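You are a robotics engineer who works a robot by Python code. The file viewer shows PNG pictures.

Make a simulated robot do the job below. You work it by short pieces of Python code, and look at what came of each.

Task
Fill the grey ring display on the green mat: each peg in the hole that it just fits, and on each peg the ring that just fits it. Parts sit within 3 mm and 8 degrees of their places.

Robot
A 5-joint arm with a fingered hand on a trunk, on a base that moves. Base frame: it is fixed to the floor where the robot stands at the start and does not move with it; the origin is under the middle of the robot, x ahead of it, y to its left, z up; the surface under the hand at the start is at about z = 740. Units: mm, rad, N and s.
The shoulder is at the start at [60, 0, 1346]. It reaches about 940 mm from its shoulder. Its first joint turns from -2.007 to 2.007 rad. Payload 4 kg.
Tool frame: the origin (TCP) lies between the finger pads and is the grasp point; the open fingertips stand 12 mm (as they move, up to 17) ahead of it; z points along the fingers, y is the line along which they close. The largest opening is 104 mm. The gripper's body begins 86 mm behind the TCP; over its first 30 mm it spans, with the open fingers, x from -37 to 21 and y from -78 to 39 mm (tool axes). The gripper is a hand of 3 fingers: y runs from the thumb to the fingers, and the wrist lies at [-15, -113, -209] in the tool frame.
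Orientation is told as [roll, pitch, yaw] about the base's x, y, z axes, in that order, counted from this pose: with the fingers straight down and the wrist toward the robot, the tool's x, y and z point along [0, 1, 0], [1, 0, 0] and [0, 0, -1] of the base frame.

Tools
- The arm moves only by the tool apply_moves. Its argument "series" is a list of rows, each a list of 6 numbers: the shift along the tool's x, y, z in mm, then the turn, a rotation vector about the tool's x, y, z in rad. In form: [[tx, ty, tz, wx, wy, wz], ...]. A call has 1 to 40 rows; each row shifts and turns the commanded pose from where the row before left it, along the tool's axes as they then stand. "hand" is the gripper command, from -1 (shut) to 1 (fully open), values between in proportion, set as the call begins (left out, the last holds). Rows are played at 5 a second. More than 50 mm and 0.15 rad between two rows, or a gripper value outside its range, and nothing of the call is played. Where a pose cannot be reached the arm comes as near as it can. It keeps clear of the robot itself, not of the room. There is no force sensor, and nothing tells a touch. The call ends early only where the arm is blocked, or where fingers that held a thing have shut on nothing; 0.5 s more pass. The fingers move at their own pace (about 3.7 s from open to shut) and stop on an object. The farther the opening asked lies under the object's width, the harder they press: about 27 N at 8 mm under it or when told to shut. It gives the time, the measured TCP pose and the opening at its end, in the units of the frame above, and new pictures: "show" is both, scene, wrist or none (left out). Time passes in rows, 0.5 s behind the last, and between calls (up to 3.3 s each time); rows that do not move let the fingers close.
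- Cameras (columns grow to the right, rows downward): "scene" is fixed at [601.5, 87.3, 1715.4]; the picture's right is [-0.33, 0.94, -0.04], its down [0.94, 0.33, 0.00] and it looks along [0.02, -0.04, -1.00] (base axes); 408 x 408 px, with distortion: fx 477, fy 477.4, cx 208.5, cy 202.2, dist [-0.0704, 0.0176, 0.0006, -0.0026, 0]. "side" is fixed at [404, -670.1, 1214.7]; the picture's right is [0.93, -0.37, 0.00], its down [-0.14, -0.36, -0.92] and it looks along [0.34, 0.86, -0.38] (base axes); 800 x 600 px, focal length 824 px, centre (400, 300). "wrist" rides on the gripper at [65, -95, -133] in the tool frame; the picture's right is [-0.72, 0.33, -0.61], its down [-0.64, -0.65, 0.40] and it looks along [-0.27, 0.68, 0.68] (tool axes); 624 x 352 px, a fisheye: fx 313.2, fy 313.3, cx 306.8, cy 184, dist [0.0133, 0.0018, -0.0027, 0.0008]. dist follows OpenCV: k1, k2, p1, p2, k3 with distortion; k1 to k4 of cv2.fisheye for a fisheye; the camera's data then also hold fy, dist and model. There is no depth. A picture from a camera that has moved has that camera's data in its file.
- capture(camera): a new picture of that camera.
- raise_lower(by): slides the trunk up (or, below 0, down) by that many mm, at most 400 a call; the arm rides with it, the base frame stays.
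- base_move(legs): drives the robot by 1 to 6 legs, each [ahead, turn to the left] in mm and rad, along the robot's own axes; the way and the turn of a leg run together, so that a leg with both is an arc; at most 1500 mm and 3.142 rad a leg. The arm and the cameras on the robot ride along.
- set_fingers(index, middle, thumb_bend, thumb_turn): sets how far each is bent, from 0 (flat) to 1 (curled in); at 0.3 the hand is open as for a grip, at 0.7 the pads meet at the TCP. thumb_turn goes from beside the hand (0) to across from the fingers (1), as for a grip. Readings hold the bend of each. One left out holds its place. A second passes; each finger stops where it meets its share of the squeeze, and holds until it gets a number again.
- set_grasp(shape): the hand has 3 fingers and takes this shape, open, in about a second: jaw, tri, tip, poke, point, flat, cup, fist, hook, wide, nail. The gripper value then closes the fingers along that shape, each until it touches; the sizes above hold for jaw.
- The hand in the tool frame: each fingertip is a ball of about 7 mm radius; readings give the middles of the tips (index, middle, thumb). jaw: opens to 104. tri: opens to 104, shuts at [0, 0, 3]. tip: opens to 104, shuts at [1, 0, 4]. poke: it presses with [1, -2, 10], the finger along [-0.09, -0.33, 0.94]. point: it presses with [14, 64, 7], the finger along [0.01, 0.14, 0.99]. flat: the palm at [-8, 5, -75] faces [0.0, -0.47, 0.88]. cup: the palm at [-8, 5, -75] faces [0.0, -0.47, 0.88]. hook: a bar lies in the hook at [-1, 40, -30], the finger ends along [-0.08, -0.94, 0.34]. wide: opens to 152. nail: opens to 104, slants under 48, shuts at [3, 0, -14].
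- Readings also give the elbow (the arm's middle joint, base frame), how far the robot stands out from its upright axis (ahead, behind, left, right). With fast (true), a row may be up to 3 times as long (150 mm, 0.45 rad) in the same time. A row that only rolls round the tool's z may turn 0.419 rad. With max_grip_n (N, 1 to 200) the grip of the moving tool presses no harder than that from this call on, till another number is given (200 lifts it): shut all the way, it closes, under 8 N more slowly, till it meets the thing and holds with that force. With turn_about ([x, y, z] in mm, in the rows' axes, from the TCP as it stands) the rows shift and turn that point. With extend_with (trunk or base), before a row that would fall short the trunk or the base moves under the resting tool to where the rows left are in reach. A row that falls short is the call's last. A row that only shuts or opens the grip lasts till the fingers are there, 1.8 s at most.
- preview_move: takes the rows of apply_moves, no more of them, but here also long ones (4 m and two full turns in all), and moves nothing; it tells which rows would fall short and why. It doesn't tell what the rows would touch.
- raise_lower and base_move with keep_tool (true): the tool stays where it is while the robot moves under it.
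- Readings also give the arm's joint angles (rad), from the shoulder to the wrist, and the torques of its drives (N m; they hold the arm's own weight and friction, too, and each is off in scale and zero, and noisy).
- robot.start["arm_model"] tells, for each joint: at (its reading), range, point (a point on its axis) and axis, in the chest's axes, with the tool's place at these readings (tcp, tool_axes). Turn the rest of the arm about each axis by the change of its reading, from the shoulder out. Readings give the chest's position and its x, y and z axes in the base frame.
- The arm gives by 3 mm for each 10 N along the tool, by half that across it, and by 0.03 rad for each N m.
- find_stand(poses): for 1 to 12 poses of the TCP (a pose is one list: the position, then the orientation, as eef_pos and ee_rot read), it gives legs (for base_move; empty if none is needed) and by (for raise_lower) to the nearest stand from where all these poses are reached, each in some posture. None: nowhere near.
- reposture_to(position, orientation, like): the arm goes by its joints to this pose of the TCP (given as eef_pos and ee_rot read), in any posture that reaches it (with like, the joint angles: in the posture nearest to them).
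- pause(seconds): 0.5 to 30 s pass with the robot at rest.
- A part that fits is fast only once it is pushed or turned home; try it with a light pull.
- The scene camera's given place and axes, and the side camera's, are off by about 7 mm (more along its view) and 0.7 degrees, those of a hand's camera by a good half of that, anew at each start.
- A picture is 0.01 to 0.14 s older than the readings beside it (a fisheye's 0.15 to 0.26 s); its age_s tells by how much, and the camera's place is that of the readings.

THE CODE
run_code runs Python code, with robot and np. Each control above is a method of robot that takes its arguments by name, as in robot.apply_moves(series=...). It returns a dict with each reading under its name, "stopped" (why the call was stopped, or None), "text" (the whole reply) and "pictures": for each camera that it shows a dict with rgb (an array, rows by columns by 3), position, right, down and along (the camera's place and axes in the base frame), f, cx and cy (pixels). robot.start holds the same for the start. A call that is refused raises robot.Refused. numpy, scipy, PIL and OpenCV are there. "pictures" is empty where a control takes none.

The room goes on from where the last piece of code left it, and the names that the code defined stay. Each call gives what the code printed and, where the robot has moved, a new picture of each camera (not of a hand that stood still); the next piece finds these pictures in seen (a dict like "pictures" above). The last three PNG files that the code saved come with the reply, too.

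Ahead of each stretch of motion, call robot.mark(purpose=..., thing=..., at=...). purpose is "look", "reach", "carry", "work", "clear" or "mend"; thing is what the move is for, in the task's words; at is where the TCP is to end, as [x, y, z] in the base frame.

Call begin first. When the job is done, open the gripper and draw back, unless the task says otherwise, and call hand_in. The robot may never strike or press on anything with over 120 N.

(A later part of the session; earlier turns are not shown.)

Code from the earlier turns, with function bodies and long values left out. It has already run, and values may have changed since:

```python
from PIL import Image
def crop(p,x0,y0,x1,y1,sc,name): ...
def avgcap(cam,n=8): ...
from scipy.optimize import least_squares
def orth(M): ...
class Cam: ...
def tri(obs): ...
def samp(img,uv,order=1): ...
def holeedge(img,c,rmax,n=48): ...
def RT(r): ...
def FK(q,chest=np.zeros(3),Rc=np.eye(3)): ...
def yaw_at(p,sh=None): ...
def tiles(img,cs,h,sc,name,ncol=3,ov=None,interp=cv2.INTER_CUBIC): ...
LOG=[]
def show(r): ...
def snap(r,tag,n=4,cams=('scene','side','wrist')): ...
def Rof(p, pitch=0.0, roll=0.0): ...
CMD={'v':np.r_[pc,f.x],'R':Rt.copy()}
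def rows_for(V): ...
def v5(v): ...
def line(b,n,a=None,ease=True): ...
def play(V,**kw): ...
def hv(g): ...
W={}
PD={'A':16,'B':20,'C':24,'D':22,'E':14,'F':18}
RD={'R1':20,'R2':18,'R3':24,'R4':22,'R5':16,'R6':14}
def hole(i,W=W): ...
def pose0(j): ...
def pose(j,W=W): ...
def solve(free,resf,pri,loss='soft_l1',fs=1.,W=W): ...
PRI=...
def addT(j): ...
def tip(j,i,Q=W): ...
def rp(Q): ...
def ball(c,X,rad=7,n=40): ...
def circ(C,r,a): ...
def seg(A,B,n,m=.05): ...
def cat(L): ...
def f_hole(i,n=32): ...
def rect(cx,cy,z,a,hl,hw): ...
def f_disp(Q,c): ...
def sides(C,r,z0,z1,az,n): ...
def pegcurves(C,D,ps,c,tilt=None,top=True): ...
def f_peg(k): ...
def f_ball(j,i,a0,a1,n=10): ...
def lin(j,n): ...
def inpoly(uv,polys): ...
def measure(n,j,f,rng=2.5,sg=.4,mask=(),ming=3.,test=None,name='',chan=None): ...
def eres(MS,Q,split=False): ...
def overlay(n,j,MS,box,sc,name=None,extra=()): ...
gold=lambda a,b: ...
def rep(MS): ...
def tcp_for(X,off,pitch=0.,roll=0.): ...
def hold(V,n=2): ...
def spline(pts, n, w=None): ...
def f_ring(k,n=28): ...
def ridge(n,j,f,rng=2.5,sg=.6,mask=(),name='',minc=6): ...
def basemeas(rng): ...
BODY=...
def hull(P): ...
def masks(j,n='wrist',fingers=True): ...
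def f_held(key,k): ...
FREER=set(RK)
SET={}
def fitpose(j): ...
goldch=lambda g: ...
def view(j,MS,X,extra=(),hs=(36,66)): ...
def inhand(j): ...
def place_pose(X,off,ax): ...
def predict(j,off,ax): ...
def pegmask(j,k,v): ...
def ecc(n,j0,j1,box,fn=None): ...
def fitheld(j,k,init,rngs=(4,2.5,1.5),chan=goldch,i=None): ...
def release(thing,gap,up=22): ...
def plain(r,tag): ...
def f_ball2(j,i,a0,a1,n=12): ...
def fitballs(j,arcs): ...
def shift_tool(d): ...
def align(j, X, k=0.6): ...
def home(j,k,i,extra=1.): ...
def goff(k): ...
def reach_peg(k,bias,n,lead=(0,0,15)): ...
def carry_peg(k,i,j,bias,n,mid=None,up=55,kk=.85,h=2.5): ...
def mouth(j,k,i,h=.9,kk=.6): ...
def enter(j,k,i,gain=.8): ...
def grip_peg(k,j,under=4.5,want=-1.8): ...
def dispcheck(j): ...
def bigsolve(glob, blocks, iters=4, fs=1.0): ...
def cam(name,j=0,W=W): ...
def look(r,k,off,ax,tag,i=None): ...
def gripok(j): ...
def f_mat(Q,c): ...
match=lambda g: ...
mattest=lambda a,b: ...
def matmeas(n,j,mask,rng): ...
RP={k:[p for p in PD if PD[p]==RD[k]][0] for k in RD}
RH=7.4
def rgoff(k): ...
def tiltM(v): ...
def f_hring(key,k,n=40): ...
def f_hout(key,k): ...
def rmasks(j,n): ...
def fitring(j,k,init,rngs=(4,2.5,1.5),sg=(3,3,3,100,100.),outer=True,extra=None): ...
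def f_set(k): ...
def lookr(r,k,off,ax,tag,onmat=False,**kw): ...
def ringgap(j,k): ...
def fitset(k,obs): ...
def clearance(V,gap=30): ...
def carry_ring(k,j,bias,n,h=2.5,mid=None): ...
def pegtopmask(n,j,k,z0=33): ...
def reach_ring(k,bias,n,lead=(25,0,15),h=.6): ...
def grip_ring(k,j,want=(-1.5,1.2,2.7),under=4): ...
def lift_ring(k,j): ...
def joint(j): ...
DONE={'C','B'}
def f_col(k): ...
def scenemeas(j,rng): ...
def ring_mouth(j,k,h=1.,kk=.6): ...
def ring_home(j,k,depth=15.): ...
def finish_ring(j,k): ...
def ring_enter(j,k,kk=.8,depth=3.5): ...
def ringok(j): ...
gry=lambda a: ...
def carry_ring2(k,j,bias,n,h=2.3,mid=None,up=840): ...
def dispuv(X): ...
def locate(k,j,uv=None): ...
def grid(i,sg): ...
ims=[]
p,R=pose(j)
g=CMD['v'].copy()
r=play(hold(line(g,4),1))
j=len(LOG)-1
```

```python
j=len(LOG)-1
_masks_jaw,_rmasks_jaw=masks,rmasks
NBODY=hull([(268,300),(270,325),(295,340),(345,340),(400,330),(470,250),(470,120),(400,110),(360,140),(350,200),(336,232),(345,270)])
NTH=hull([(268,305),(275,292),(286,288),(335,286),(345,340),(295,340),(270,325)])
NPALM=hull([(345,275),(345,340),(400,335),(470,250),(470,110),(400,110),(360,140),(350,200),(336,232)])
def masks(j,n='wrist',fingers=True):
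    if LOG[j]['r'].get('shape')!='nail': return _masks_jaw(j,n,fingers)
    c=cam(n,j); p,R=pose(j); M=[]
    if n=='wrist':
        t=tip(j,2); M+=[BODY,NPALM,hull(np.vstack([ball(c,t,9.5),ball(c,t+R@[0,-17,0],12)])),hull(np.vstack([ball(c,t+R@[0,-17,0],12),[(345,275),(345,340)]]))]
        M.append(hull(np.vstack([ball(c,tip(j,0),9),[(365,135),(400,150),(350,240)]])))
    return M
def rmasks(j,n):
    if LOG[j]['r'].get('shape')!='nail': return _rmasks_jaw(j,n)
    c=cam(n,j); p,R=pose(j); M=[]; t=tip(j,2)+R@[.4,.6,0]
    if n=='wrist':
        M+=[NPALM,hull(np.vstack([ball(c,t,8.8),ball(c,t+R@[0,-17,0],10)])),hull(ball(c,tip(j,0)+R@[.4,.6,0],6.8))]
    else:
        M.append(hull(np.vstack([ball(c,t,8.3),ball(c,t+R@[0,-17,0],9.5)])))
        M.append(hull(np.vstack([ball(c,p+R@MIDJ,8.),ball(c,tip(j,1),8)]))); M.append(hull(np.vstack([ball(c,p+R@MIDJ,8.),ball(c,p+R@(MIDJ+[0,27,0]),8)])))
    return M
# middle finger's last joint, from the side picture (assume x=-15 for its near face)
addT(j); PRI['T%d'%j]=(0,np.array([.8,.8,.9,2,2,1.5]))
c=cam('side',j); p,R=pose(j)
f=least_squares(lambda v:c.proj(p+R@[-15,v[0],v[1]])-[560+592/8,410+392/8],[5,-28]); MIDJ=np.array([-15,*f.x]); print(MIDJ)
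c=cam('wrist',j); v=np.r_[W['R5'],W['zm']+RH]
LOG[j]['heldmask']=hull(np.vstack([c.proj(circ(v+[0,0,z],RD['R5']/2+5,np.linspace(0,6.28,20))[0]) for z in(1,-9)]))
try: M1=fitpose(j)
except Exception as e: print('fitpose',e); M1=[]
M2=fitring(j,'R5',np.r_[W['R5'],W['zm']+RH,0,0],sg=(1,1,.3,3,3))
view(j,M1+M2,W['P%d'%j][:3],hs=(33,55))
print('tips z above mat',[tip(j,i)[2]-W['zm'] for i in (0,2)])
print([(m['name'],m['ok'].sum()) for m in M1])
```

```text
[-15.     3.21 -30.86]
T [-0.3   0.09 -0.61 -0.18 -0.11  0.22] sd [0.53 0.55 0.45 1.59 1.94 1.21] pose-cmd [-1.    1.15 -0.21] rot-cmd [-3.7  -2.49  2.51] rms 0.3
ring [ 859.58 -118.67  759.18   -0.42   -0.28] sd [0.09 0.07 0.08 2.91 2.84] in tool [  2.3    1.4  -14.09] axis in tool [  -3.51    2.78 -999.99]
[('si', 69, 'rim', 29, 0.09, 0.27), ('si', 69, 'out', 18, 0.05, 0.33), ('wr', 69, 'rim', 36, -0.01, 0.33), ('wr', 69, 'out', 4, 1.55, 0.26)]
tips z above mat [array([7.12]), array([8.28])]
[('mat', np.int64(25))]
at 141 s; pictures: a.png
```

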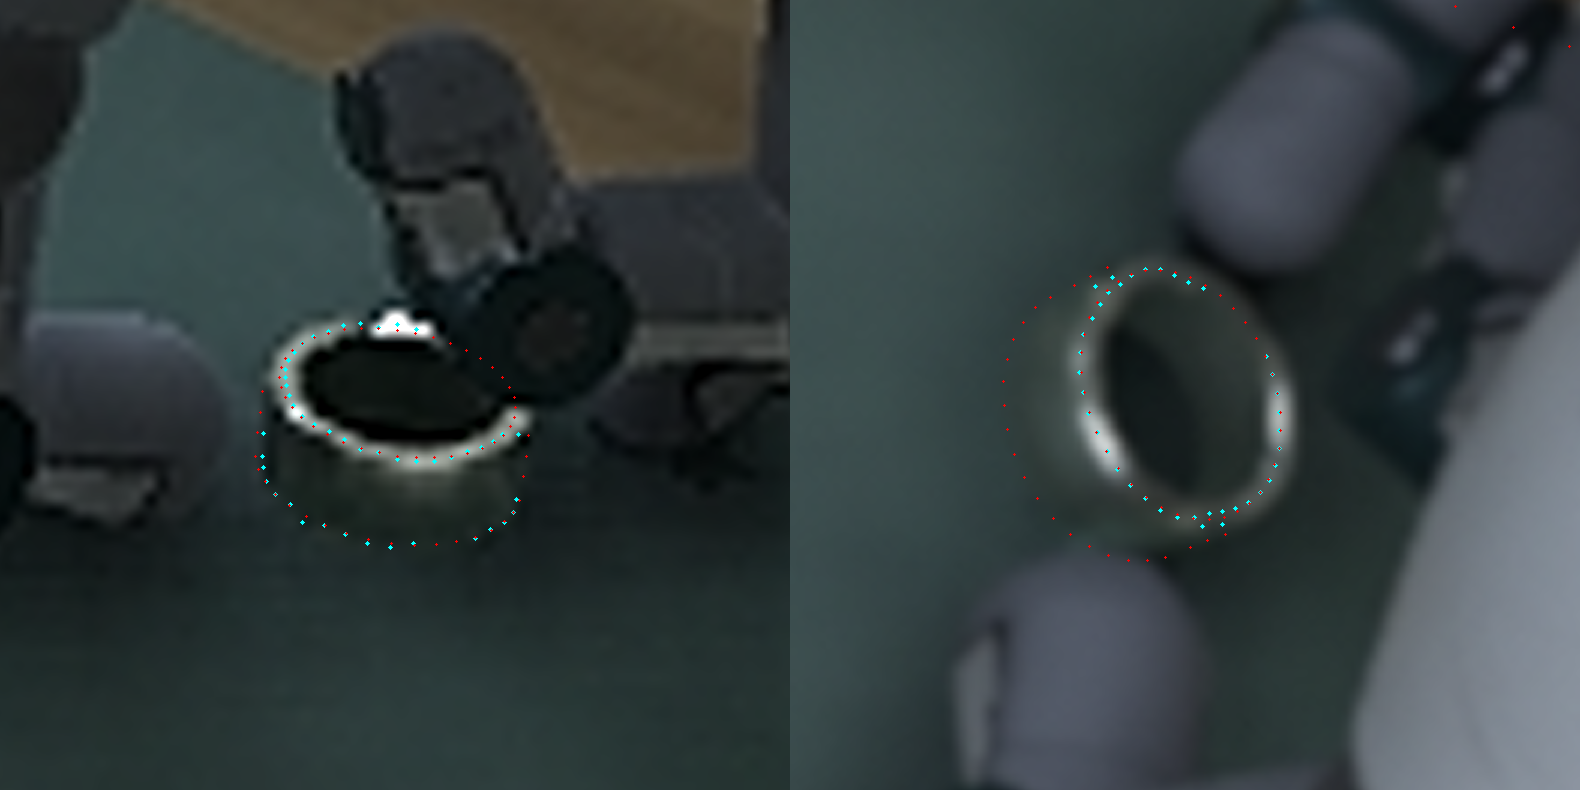

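```python
r=play([shift_tool([0,.8,1.5])])
if r['joint torques'][5]<-.4: r=play([shift_tool([0,0,1.])])
r=play([CMD['v']]*3,hand=-1,max_grip_n=5)
j=lookr(r,'R5',np.array([2.3,.5,-14.6]),np.array([0,0,-1.]),'nailgripR5')
```

```text
t 141.9 stopped None cmd [ 859.59 -122.01  743.8 ] meas [ 858.9 -121.8  743.2] err [-0.69  0.21 -0.6 ] rot err(tool,mrad) [-1.   -3.   -2.29] gap 31.5 tips [[1.4, 22.5, -13.9], [-9.0, -3.8, -47.3], [2.4, -22.8, -15.2]] tq [0.98, -21.27, 0.1, -6.47, -0.05, -0.6, -0.1] chest z 1185.5
t 142.2 stopped None cmd [ 859.59 -122.01  742.8 ] meas [ 859.  -121.9  743. ] err [-0.59  0.11  0.2 ] rot err(tool,mrad) [-3.   -3.   -2.29] gap 31.6 tips [[1.4, 22.5, -13.9], [-9.0, -3.8, -47.3], [2.4, -22.8, -15.2]] tq [0.63, -19.97, 0.24, -6.21, -0.1, -0.58, -0.08] chest z 1185.5
t 144.4 stopped None cmd [ 859.59 -122.01  742.8 ] meas [ 858.7 -121.5  743.3] err [-0.89  0.51  0.5 ] rot err(tool,mrad) [-5.   -2.99 -2.29] gap 16.1 tips [[3.3, 13.3, -13.5], [-9.2, -4.0, -54.9], [2.5, -19.9, -15.3]] tq [0.78, -20.15, 0.61, -5.68, -0.02, -0.39, -0.23] chest z 1185.5
T [ 0.34  0.02  0.51 -0.03 -0.03 -0.  ] sd [0.53 0.54 0.44 1.58 1.94 1.2 ] pose-cmd [-0.54  0.54  1.01] rot-cmd [-3.93 -4.37  2.28] rms 0.25
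ring [ 857.17 -117.91  759.3     8.2    -7.  ] sd [ 0.11  0.07  0.09 14.44  9.86] in tool [  3.1   -2.43 -15.51] axis in tool [  -8.35   14.41 -999.86]
[('si', 70, 'rim', 23, 0.01, 0.33), ('si', 70, 'out', 15, -0.18, 0.34), ('wr', 70, 'rim', 27, -0.01, 0.43), ('wr', 70, 'out', 2, 1.67, 0.05)]
j 70 ring bottom - peg top [106.43  -4.08 -47.01]
at 144 s; pictures: scene, wrist, side, a.png
```

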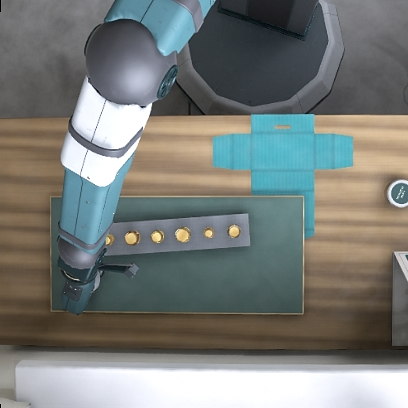

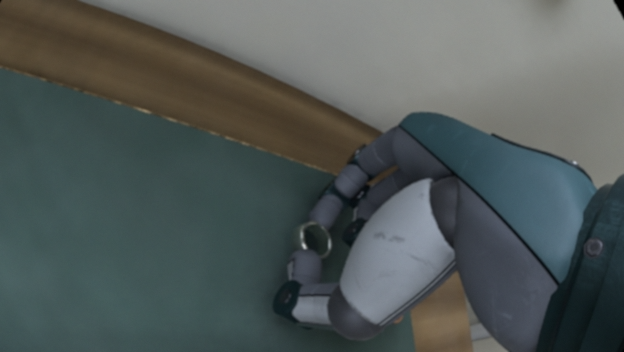

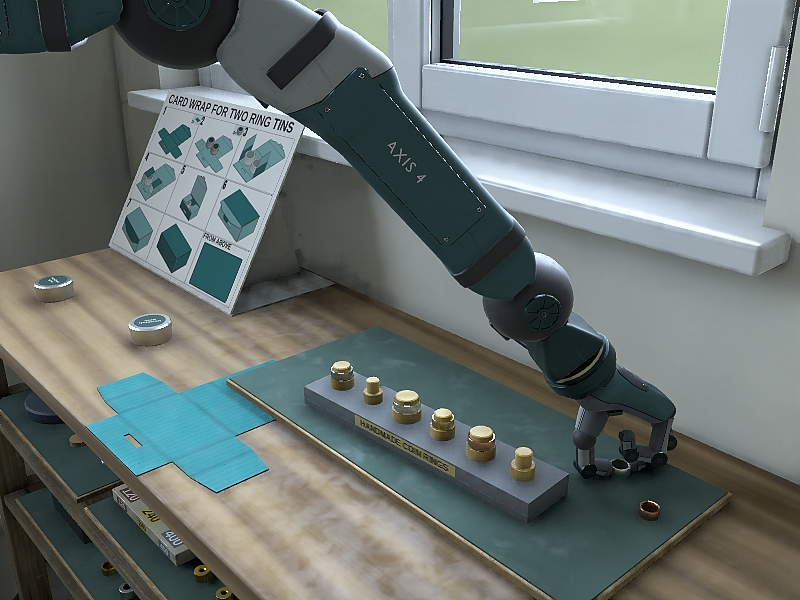

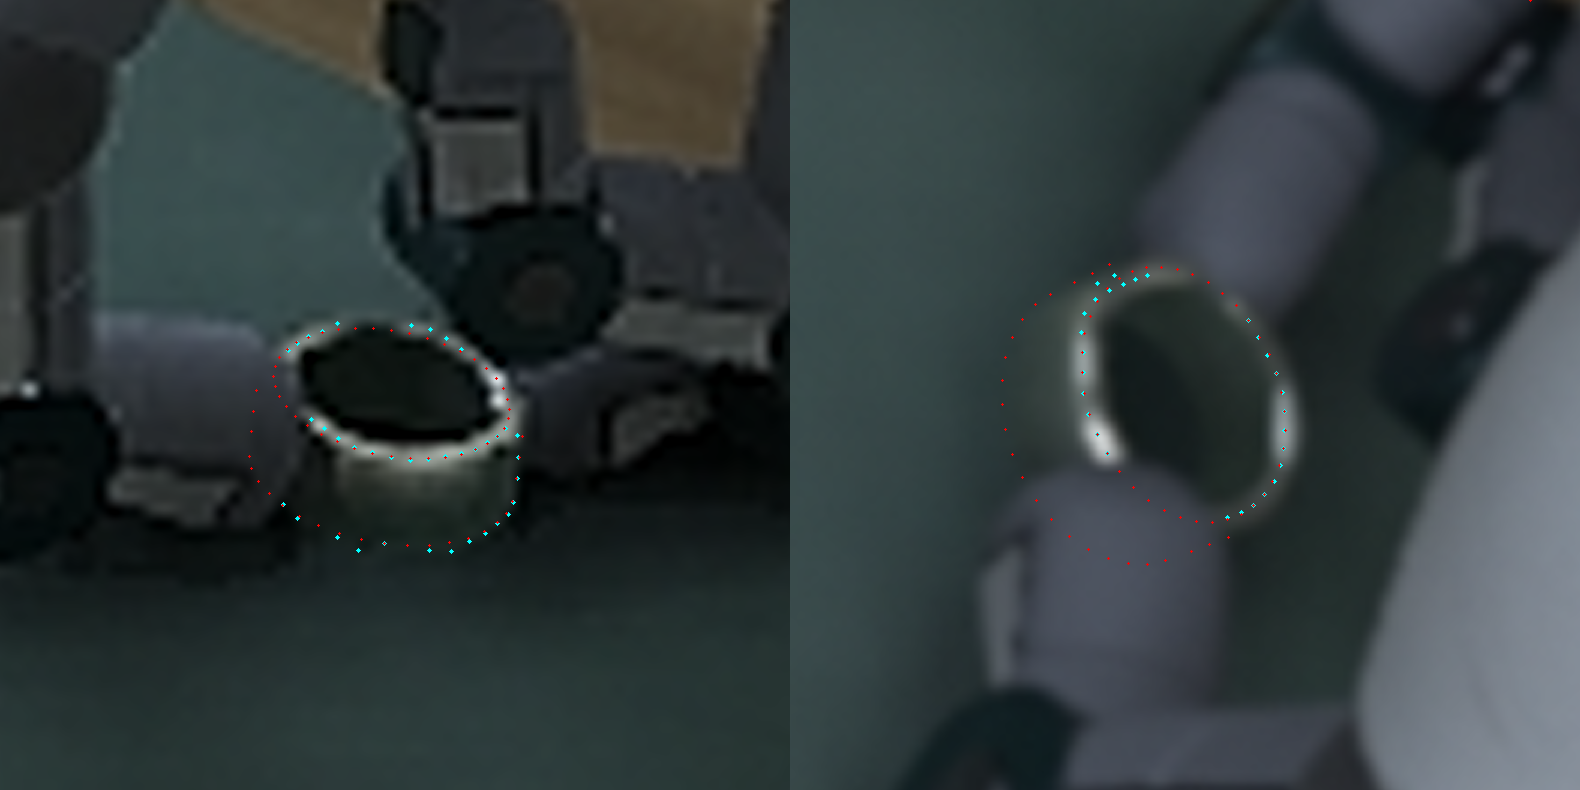

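```python
off,ax=inhand(j)
top=W['SA']+[0,0,W['ps'][5]]
tgt=place_pose(top+[0,0,7.7-14],off,np.array([0,0,-1.]))
robot.mark(purpose='carry',thing='16 mm ring',at=tgt[:3].tolist())
c=CMD['v'].copy()
r=play(hold([c+[0,0,6,0,0],c+[0,0,14,0,0]],2))
j=lookr(r,'R5',off,ax,'nailliftR5')
```

```text
t 145.3 stopped None cmd [ 859.59 -122.01  756.8 ] meas [ 858.3 -122.   758.4] err [-1.29  0.01  1.6 ] rot err(tool,mrad) [-3.   -3.   -2.29] gap 15.2 tips [[2.3, 13.6, -12.0], [-8.5, -3.6, -57.0], [2.5, -19.9, -15.3]] tq [0.43, -20.93, 0.73, -7.08, 0.04, -0.56, -0.19] chest z 1185.5
T [ 0.19  0.51 -0.42 -0.12 -0.38  0.36] sd [0.52 0.58 0.52 1.63 1.94 1.16] pose-cmd [-1.09  0.52  1.18] rot-cmd [-3.64 -2.76  2.65] rms 0.19
ring [ 856.71 -118.45  773.05   47.21   -7.93] sd [ 0.11  0.07  0.09 14.7  10.02] in tool [  2.6   -2.27 -15.09] axis in tool [  -1.93   51.23 -998.68]
[('si', 71, 'rim', 27, -0.14, 0.38), ('si', 71, 'out', 16, -0.05, 0.28), ('wr', 71, 'rim', 25, -0.02, 0.34), ('wr', 71, 'out', 4, 1.1, 0.37)]
j 71 ring bottom - peg top [105.67  -4.62 -33.25]
at 145 s; pictures: scene, wrist, side, a.png
```

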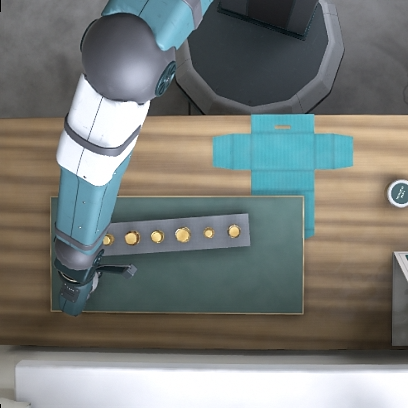

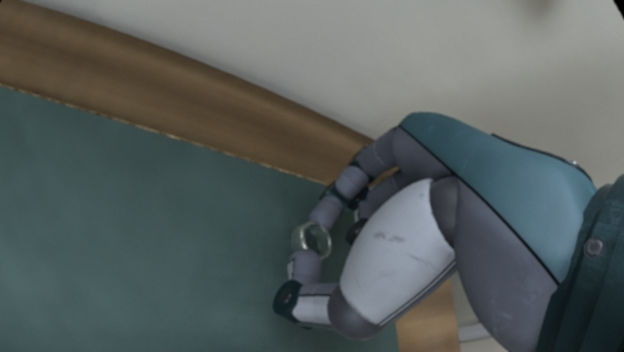

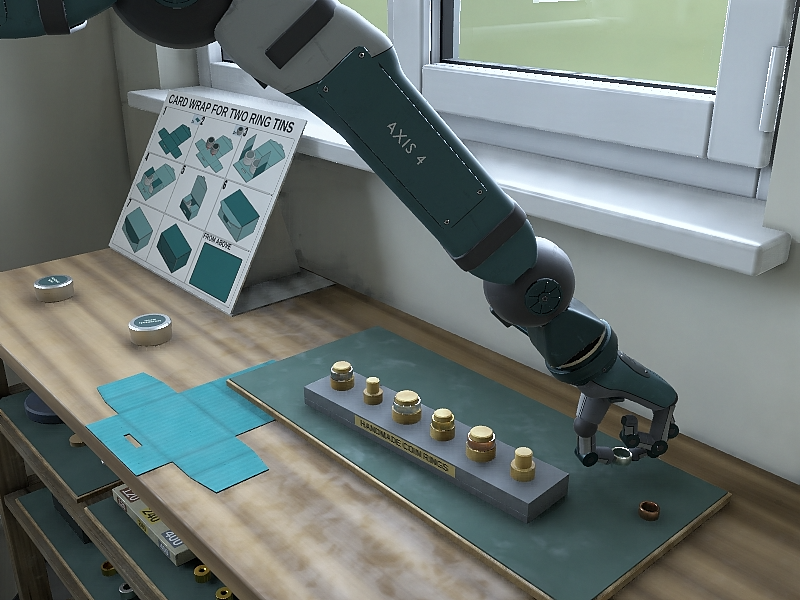

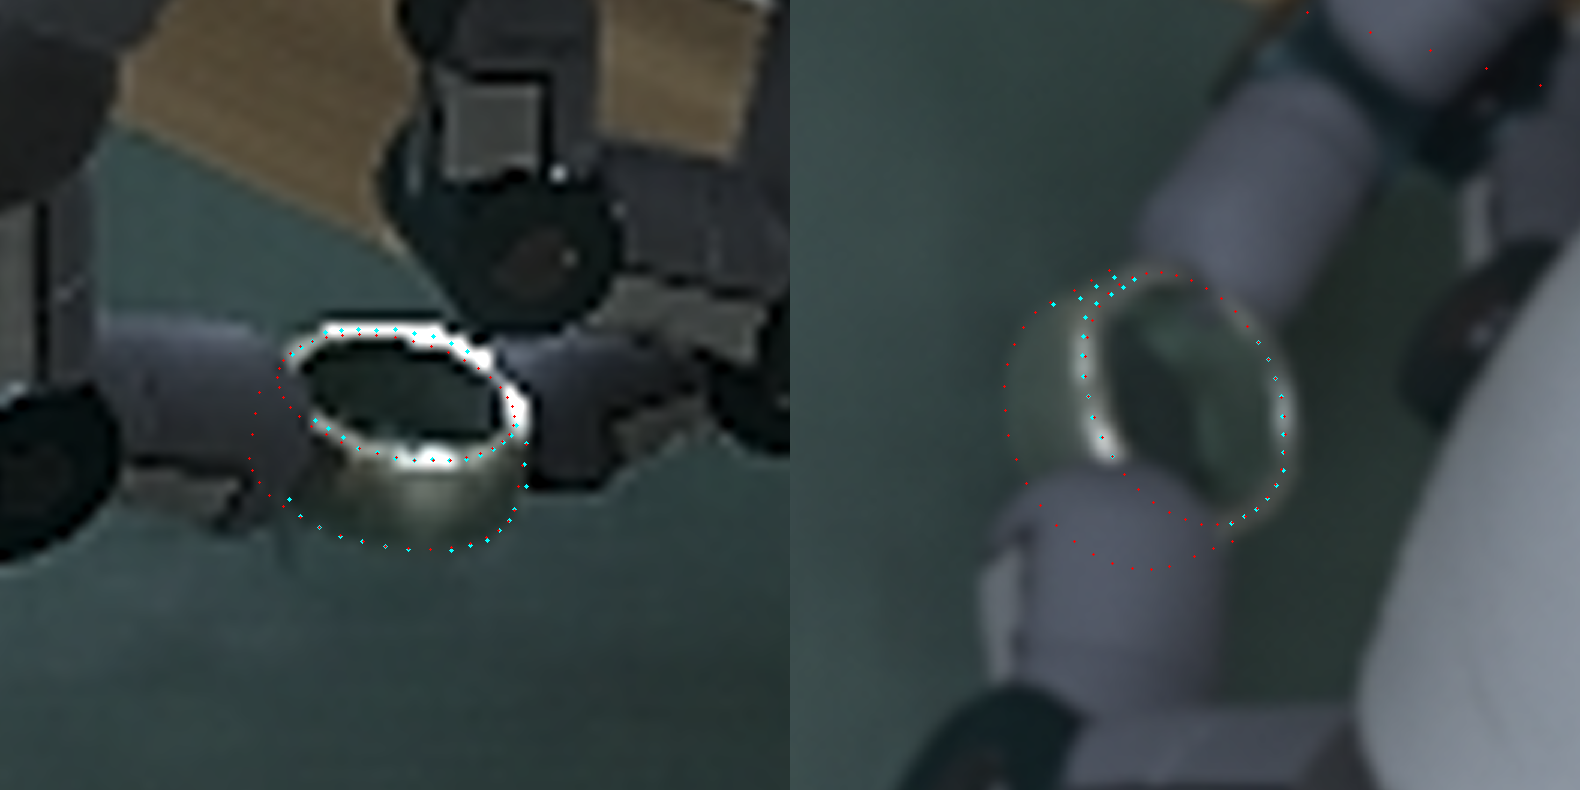

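```python
def nclear(V,off,k):
    P=np.array([CMD['v']]+list(V)); worst=99; wd=99
    dc=(hole(0)+hole(5))[:2]/2; u=(hole(5)-hole(0))[:2]; u/=np.linalg.norm(u); w=np.array([u[1],-u[0]])
    for a,b in zip(P[:-1],P[1:]):
        for t in np.linspace(0,1,8):
            v=a+(b-a)*t; R=Rof(v[:3],v[3],v[4])
            for o,rad,dn in(([2.5,-20,-15.3],9,8.5),([2.5,-37,-15.3],12,9),([2.3,13.6,-12],8,8),([2.3,28,-19],9,9),([-11,4,-34],10,9),([-11,30,-30],10,9),(off,RD[k]/2+2.5,8)):
                X=v[:3]+R@o
                for kk,i in SET.items():
                    if np.linalg.norm(X[:2]-hole(i)[:2])<rad+PD[kk]/2+1 and np.linalg.norm(v[:2]-P[-1][:2])>2.5: worst=min(worst,X[2]-dn-799)
                if abs((X[:2]-dc)@u)<155+rad and abs((X[:2]-dc)@w)<33+rad: wd=min(wd,X[2]-dn-773)
    return worst,wd
def plan_carry(k,j,bias,n,ctrl,h=2.5,kk=.8,up=26):
    off,ax=inhand(j); top=W['S'+RP[k]]+[0,0,W['ps'][5]]; a=np.array([ax[0]*kk,ax[1]*kk,-1.]); a/=np.linalg.norm(a)
    tgt=place_pose(top+[0,0,7.7+h],off,a)-np.r_[bias,0,0]; c=CMD['v']
    P=[np.r_[m,c[3:]+(tgt[3:]-c[3:])*i/len(ctrl)] for i,m in enumerate(ctrl)]+[tgt+[0,0,up,0,0],tgt]
    V=spline(P,n); print('tgt',tgt,'clear',nclear(V,off,k),'max step',np.linalg.norm(np.diff(np.array([c]+V)[:,:3],axis=0),axis=1).max()); return V,off,ax
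c=CMD['v']
V,off,ax=plan_carry('R5',j,[-1,.4,.3],11,[[c[0],c[1],826]])
print(np.array(V))
```

```text
tgt [ 753.93 -117.36  793.54   -0.04   -0.  ] clear (np.float64(7.048517373286472), np.float64(25.07852419833614)) max step 18.551101631295424
[[ 859.41 -122.01  761.61   -0.     -0.  ]
 [ 857.86 -121.94  771.24   -0.     -0.  ]
 [ 852.71 -121.71  783.81   -0.     -0.  ]
 [ 842.13 -121.24  796.21   -0.01   -0.  ]
 [ 826.73 -120.57  805.45   -0.01   -0.  ]
 [ 808.9  -119.78  810.53   -0.02   -0.  ]
 [ 790.95 -118.99  811.76   -0.03   -0.  ]
 [ 774.74 -118.27  809.69   -0.03   -0.  ]
 [ 762.07 -117.72  804.83   -0.04   -0.  ]
 [ 755.11 -117.41  798.15   -0.04   -0.  ]
 [ 753.93 -117.36  793.54   -0.04   -0.  ]]
at 145 s; pictures: none, as the robot has not moved
```

```python
r=play(hold(V,3)); j=lookr(r,'R5',off,ax,'aboveR5')
```

```text
t 148.2 stopped None cmd [ 753.93 -117.36  793.54] meas [ 753.3 -116.6  794.3] err [-0.63  0.76  0.76] rot err(tool,mrad) [ 5.95 -1.31 -3.77] gap 16.2 tips [[3.5, 11.9, -14.0], [-8.5, -3.6, -57.0], [2.2, -19.3, -14.8]] tq [0.59, -18.61, 0.65, -4.97, -0.02, -0.56, -0.12] chest z 1185.5
T [-0.64  0.1  -0.59  1.07  0.16 -0.6 ] sd [0.08 0.08 0.14 0.88 0.84 0.66] pose-cmd [-1.28  0.86  0.18] rot-cmd [0.92 6.3  3.11] rms 1.02
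ring [ 750.03 -112.99  809.21  -18.57  -12.05] sd [ 0.13  0.07  0.08 16.65  8.38] in tool [  2.85  -2.78 -15.61] axis in tool [ -17.68   19.   -999.66]
[('si', 72, 'rim', 22, 0.08, 0.17), ('si', 72, 'out', 14, -0.11, 0.29), ('wr', 72, 'rim', 19, 0.0, 0.23), ('wr', 72, 'out', 11, 0.59, 0.57)]
j 72 ring bottom - peg top [-0.51  0.88  2.9 ]
at 148 s; pictures: scene, wrist, side, a.png
```

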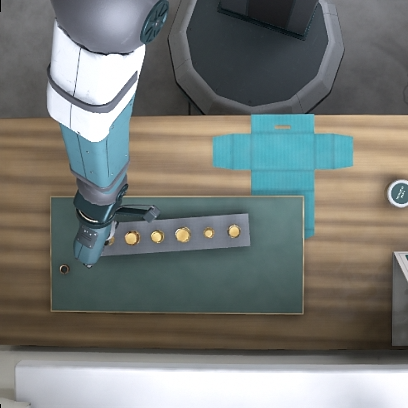

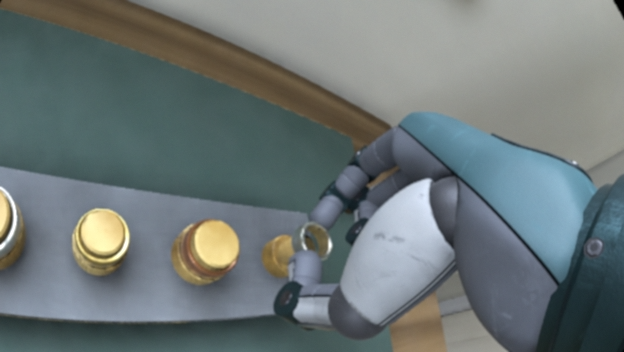

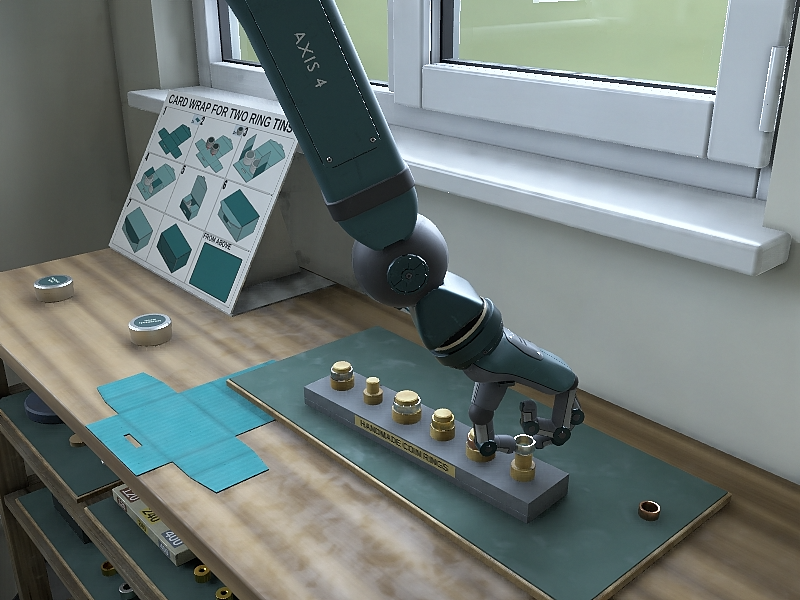

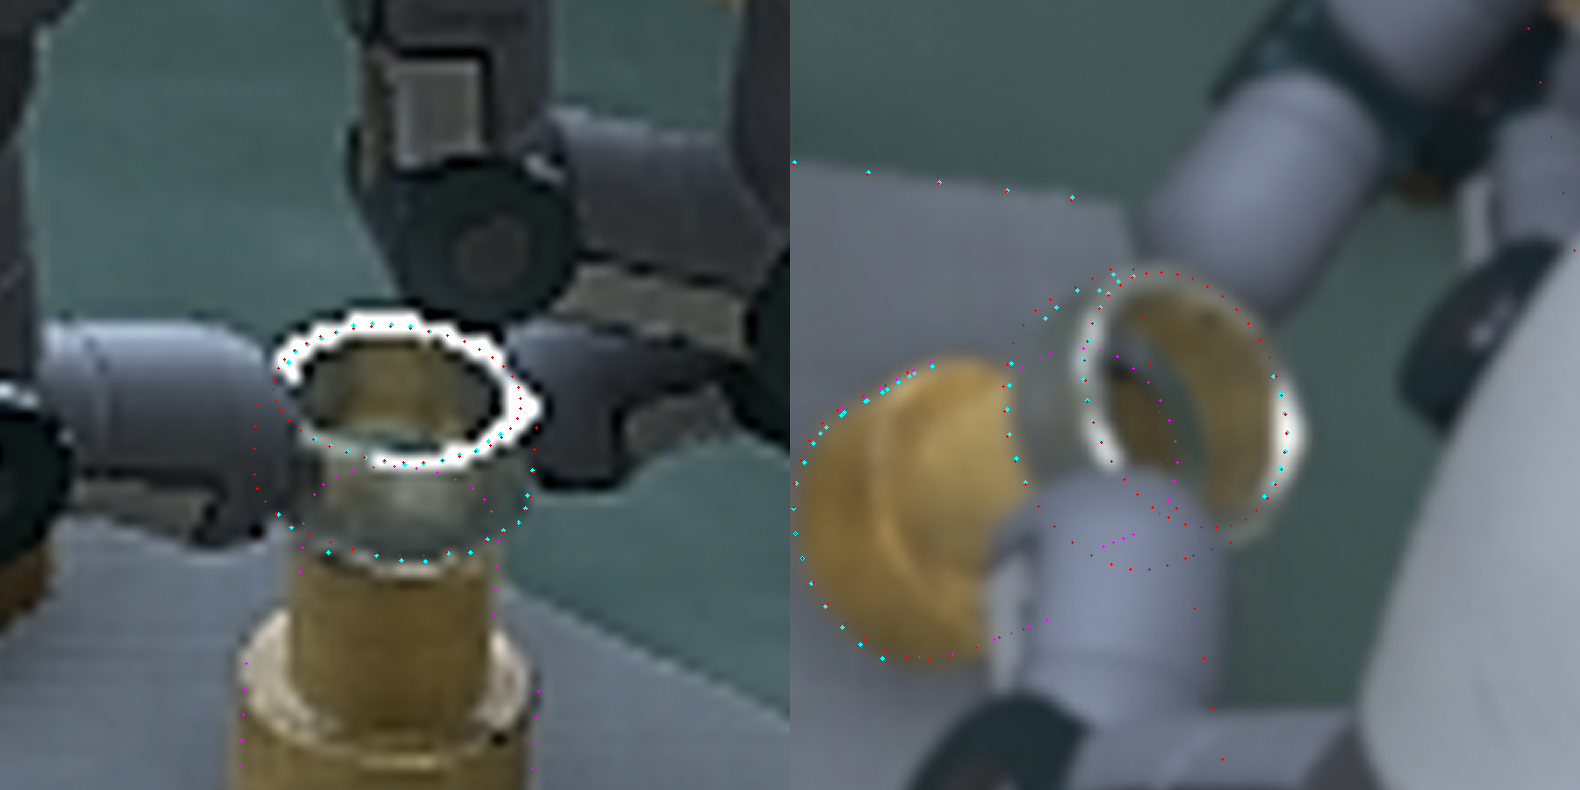

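```python
j,ok=ring_enter(j,'R5',kk=0); print(ok)
import shutil; shutil.copy('a.png','b.png')
if ok: j=ring_home(j,'R5',depth=14.5)
```

```text
[ 0.65 -0.79 -1.4  -0.   -0.  ]
t 149.4 stopped None cmd [ 754.58 -118.15  787.14] meas [ 753.4 -118.2  787.1] err [-1.18 -0.05 -0.04] rot err(tool,mrad) [ 1.96 -1.38 -1.79] gap 16.2 tips [[3.5, 11.9, -14.0], [-8.5, -3.6, -57.0], [2.2, -19.3, -14.8]] tq [0.69, -18.97, 0.39, -4.71, 0.01, -0.74, -0.1] chest z 1185.5
T [-0.08  0.97  0.77  1.74 -1.38 -0.43] sd [0.07 0.07 0.13 0.84 0.81 0.6 ] pose-cmd [-1.26  0.92  0.73] rot-cmd [0.74 0.85 1.3 ] rms 0.95
ring [ 750.59 -113.91  803.39    0.09  -20.76] sd [ 0.13  0.08  0.09 18.44  9.17] in tool [  2.64  -2.75 -15.64] axis in tool [ -21.26   44.47 -998.78]
[('si', 73, 'rim', 22, 0.2, 0.23), ('si', 73, 'out', 14, -0.62, 0.36), ('wr', 73, 'rim', 22, 0.07, 0.4), ('wr', 73, 'out', 11, 0.33, 1.07)]
j 73 ring bottom - peg top [-0.09  0.03 -2.92]
True
t 150.4 stopped None cmd [ 754.63 -118.16  775.56] meas [ 753.1 -116.1  777.2] err [-1.53  2.06  1.64] rot err(tool,mrad) [ 1.96 -1.38 -1.8 ] gap 16.3 tips [[3.5, 11.9, -14.0], [-8.5, -3.6, -57.0], [2.2, -19.3, -14.8]] tq [0.48, -17.27, 0.4, -4.79, -0.06, -0.67, -0.16] chest z 1185.6
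T [ 0.63 -0.82  2.72  0.73  0.14 -0.53] sd [0.08 0.08 0.11 0.84 0.78 0.63] pose-cmd [-0.9   1.24  4.36] rot-cmd [-0.26  2.37  1.21] rms 0.93
ring [ 751.04 -113.63  795.51    1.33  -20.46] sd [0.1  0.09 0.22 4.99 4.96] in tool [  2.6   -2.73 -15.71] axis in tool [ -22.01   44.36 -998.77]
[('si', 74, 'rim', 1, -1.03, 0.0), ('si', 74, 'out', 6, -0.4, 0.78), ('wr', 74, 'rim', 2, 0.19, 0.07), ('wr', 74, 'out', 5, -1.29, 1.32)]
j 74 ring bottom - peg top [  0.35   0.3  -10.8 ]
at 150 s; pictures: scene, wrist, side, b.png, a.png
```

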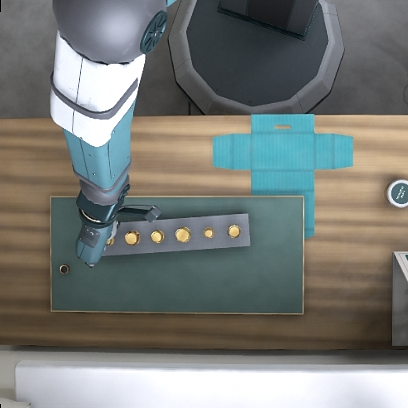

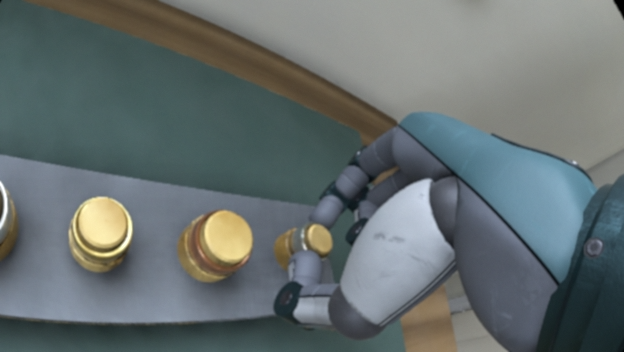

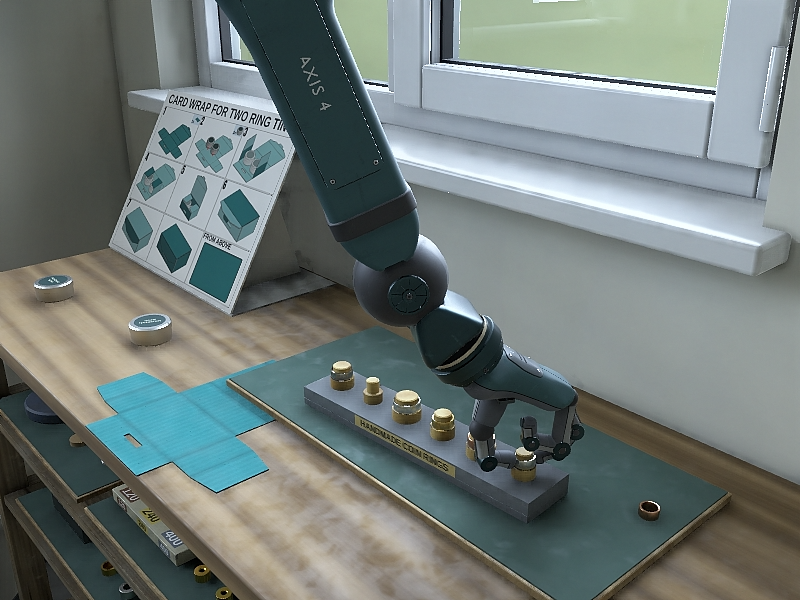

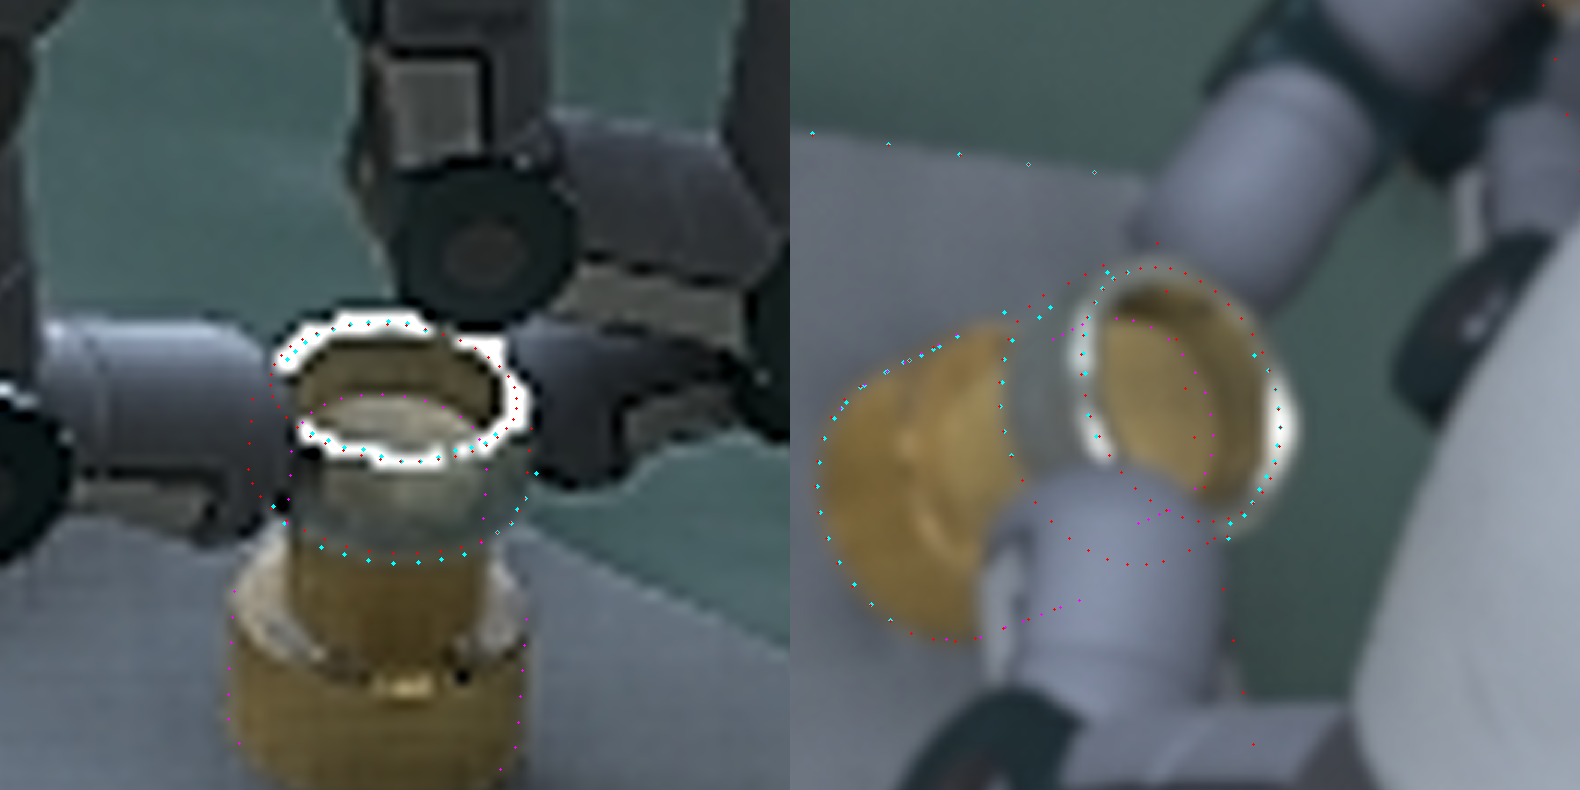

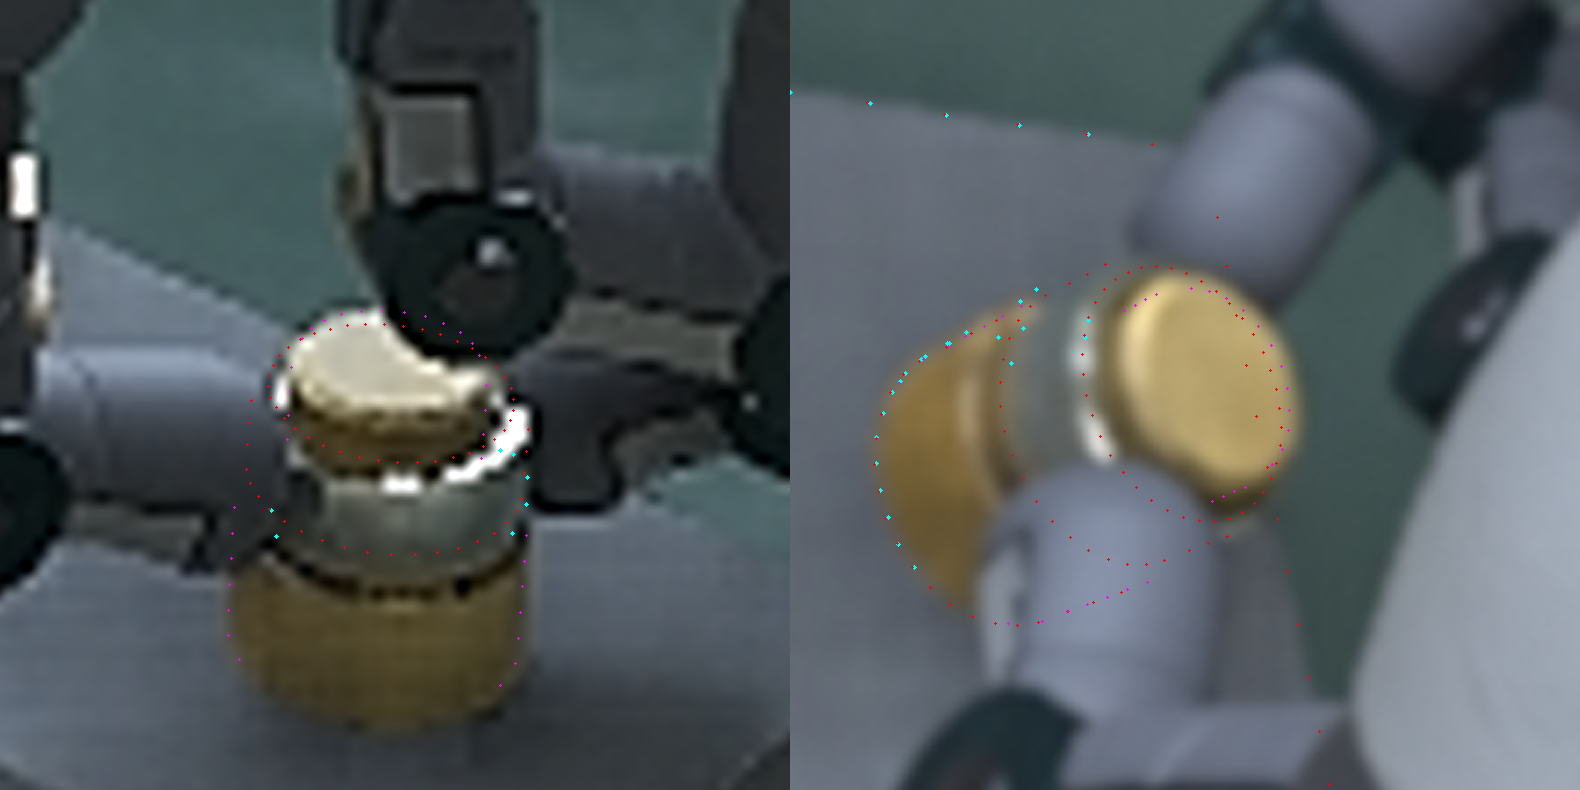

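```python
c=CMD['v'].copy(); robot.mark(purpose='clear',thing='16 mm ring',at=(c[:3]+[0,0,22]).tolist())
r=play([c+[0,0,-.6,0,0],c+[0,0,-.6,0,0]]+line(c+[0,0,22,0,0],3),hand=hv(29),max_grip_n=12)
pic=robot.capture(camera='side')['pictures']['side']; crop(pic,470,400,590,500,8,'b.png')
DONE.add('A'); FREER.discard('R6')
g=tcp_for(np.r_[W['R6'],W['zm']+RH+1.5],[2.5,0.,-14.6])-np.r_[-.6,.8,0,0,0]
c=CMD['v'].copy()
V=spline([c+[0,0,14,0,0],np.r_[g[:2],812,g[3:]],g],13)
print(g,nclear(V,np.array([2.5,0,-40]),'R6'),np.linalg.norm(np.diff(np.array([c]+V)[:,:3],axis=0),axis=1).max()); print(np.array(V))
```

```text
t 152.4 stopped None cmd [ 754.63 -118.16  797.56] meas [ 754.8 -117.6  798.1] err [0.17 0.56 0.54] rot err(tool,mrad) [ 0.96 -1.38 -1.8 ] gap 30.8 tips [[2.6, 21.8, -14.5], [-8.9, -4.2, -47.0], [1.6, -22.4, -14.6]] tq [0.22, -18.77, 0.19, -4.58, 0.0, -0.6, -0.08] chest z 1185.5
[ 841.2  -187.48  746.23    0.      0.  ] (np.float64(4.524650748874819), np.float64(29.10369870579848)) 15.698685099587417
[[ 756.14 -119.37  800.57   -0.04   -0.  ]
 [ 761.45 -123.62  803.32   -0.04   -0.  ]
 [ 769.46 -130.03  804.84   -0.03   -0.  ]
 [ 779.37 -137.97  805.     -0.03   -0.  ]
 [ 790.54 -146.91  803.61   -0.02   -0.  ]
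 [ 802.27 -156.31  800.39   -0.02   -0.  ]
 [ 813.8  -165.54  795.07   -0.01   -0.  ]
 [ 824.21 -173.88  787.46   -0.01   -0.  ]
 [ 832.47 -180.48  777.77   -0.     -0.  ]
 [ 837.78 -184.74  767.08   -0.     -0.  ]
 [ 840.33 -186.78  757.25   -0.     -0.  ]
 [ 841.11 -187.41  749.94   -0.     -0.  ]
 [ 841.2  -187.48  746.23    0.      0.  ]]
at 152 s; pictures: scene, wrist, side, b.png
```

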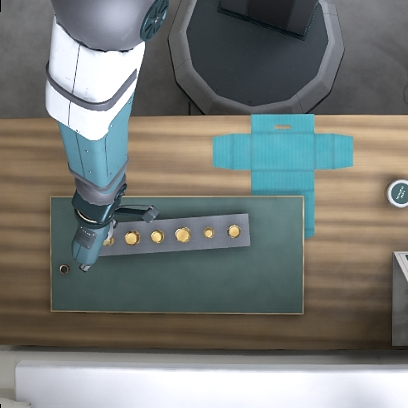

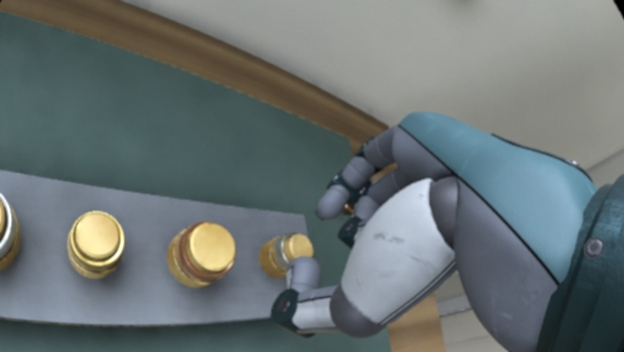

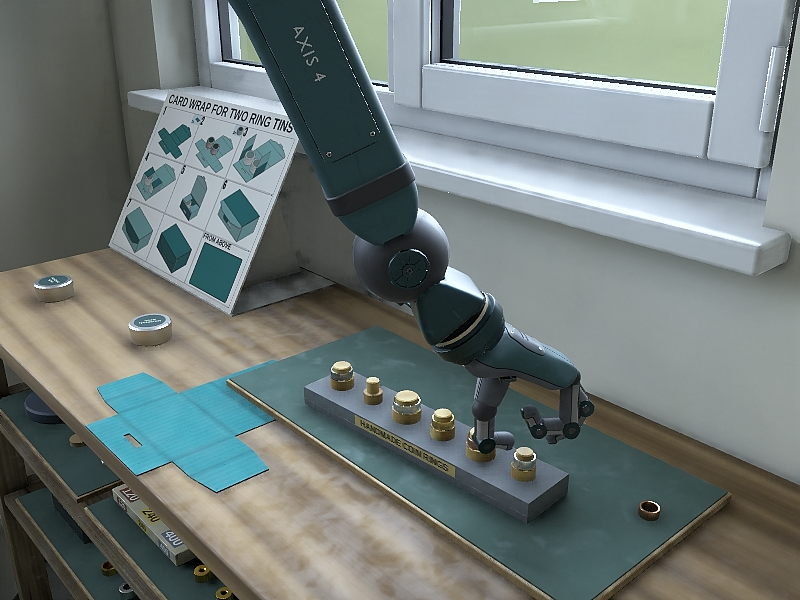

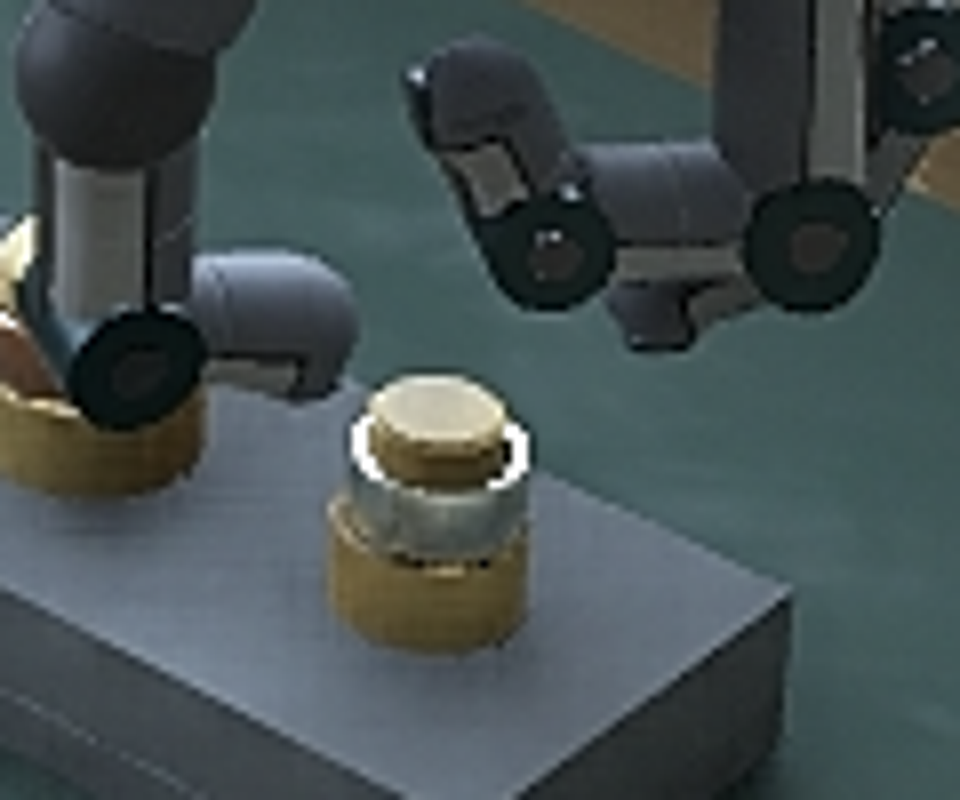

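```python
g[2]=745.5
V=spline([c+[0,0,16,0,0],np.r_[g[:2],814,g[3:]],g],13)
robot.mark(purpose='reach',thing='14 mm ring',at=(g[:3]-[0,0,2.7]).tolist())
r=play(hold(V,2))
j=lookr(r,'R6',np.array([2.5,0,-13.8]),np.array([0,0,-1.]),'naildownR6',onmat=True)
print('tips z above mat',[tip(j,i)[2]-W['zm'] for i in (0,2)])
```

```text
t 155.5 stopped None cmd [ 841.2  -187.48  745.5 ] meas [ 839.6 -187.   745.9] err [-1.6   0.48  0.4 ] rot err(tool,mrad) [-0.01 -5.   -2.51] gap 30.8 tips [[2.6, 21.8, -14.5], [-8.9, -4.2, -47.0], [1.6, -22.4, -14.6]] tq [0.45, -21.96, 0.77, -6.45, -0.06, -0.76, -0.14] chest z 1185.5
T [ 0.45 -0.65  0.95  0.42 -0.44 -0.48] sd [0.13 0.11 0.22 0.99 1.64 0.86] pose-cmd [-1.15 -0.17  1.35] rot-cmd [-4.37  0.97  2.03] rms 0.33
ring [ 841.17 -184.34  759.32    1.43    0.04] sd [0.08 0.06 0.07 2.93 2.86] in tool [  3.44   0.14 -12.49] axis in tool [  -4.02    1.66 -999.99]
[('si', 75, 'rim', 30, 0.04, 0.31), ('si', 75, 'out', 22, 0.16, 0.52), ('wr', 75, 'rim', 40, 0.1, 0.32), ('wr', 75, 'out', 17, 0.75, 0.82)]
j 75 ring bottom - peg top [ 170.62 -253.98  -47.31]
tips z above mat [array([9.41]), array([9.5])]
at 155 s; pictures: scene, wrist, side, a.png
```

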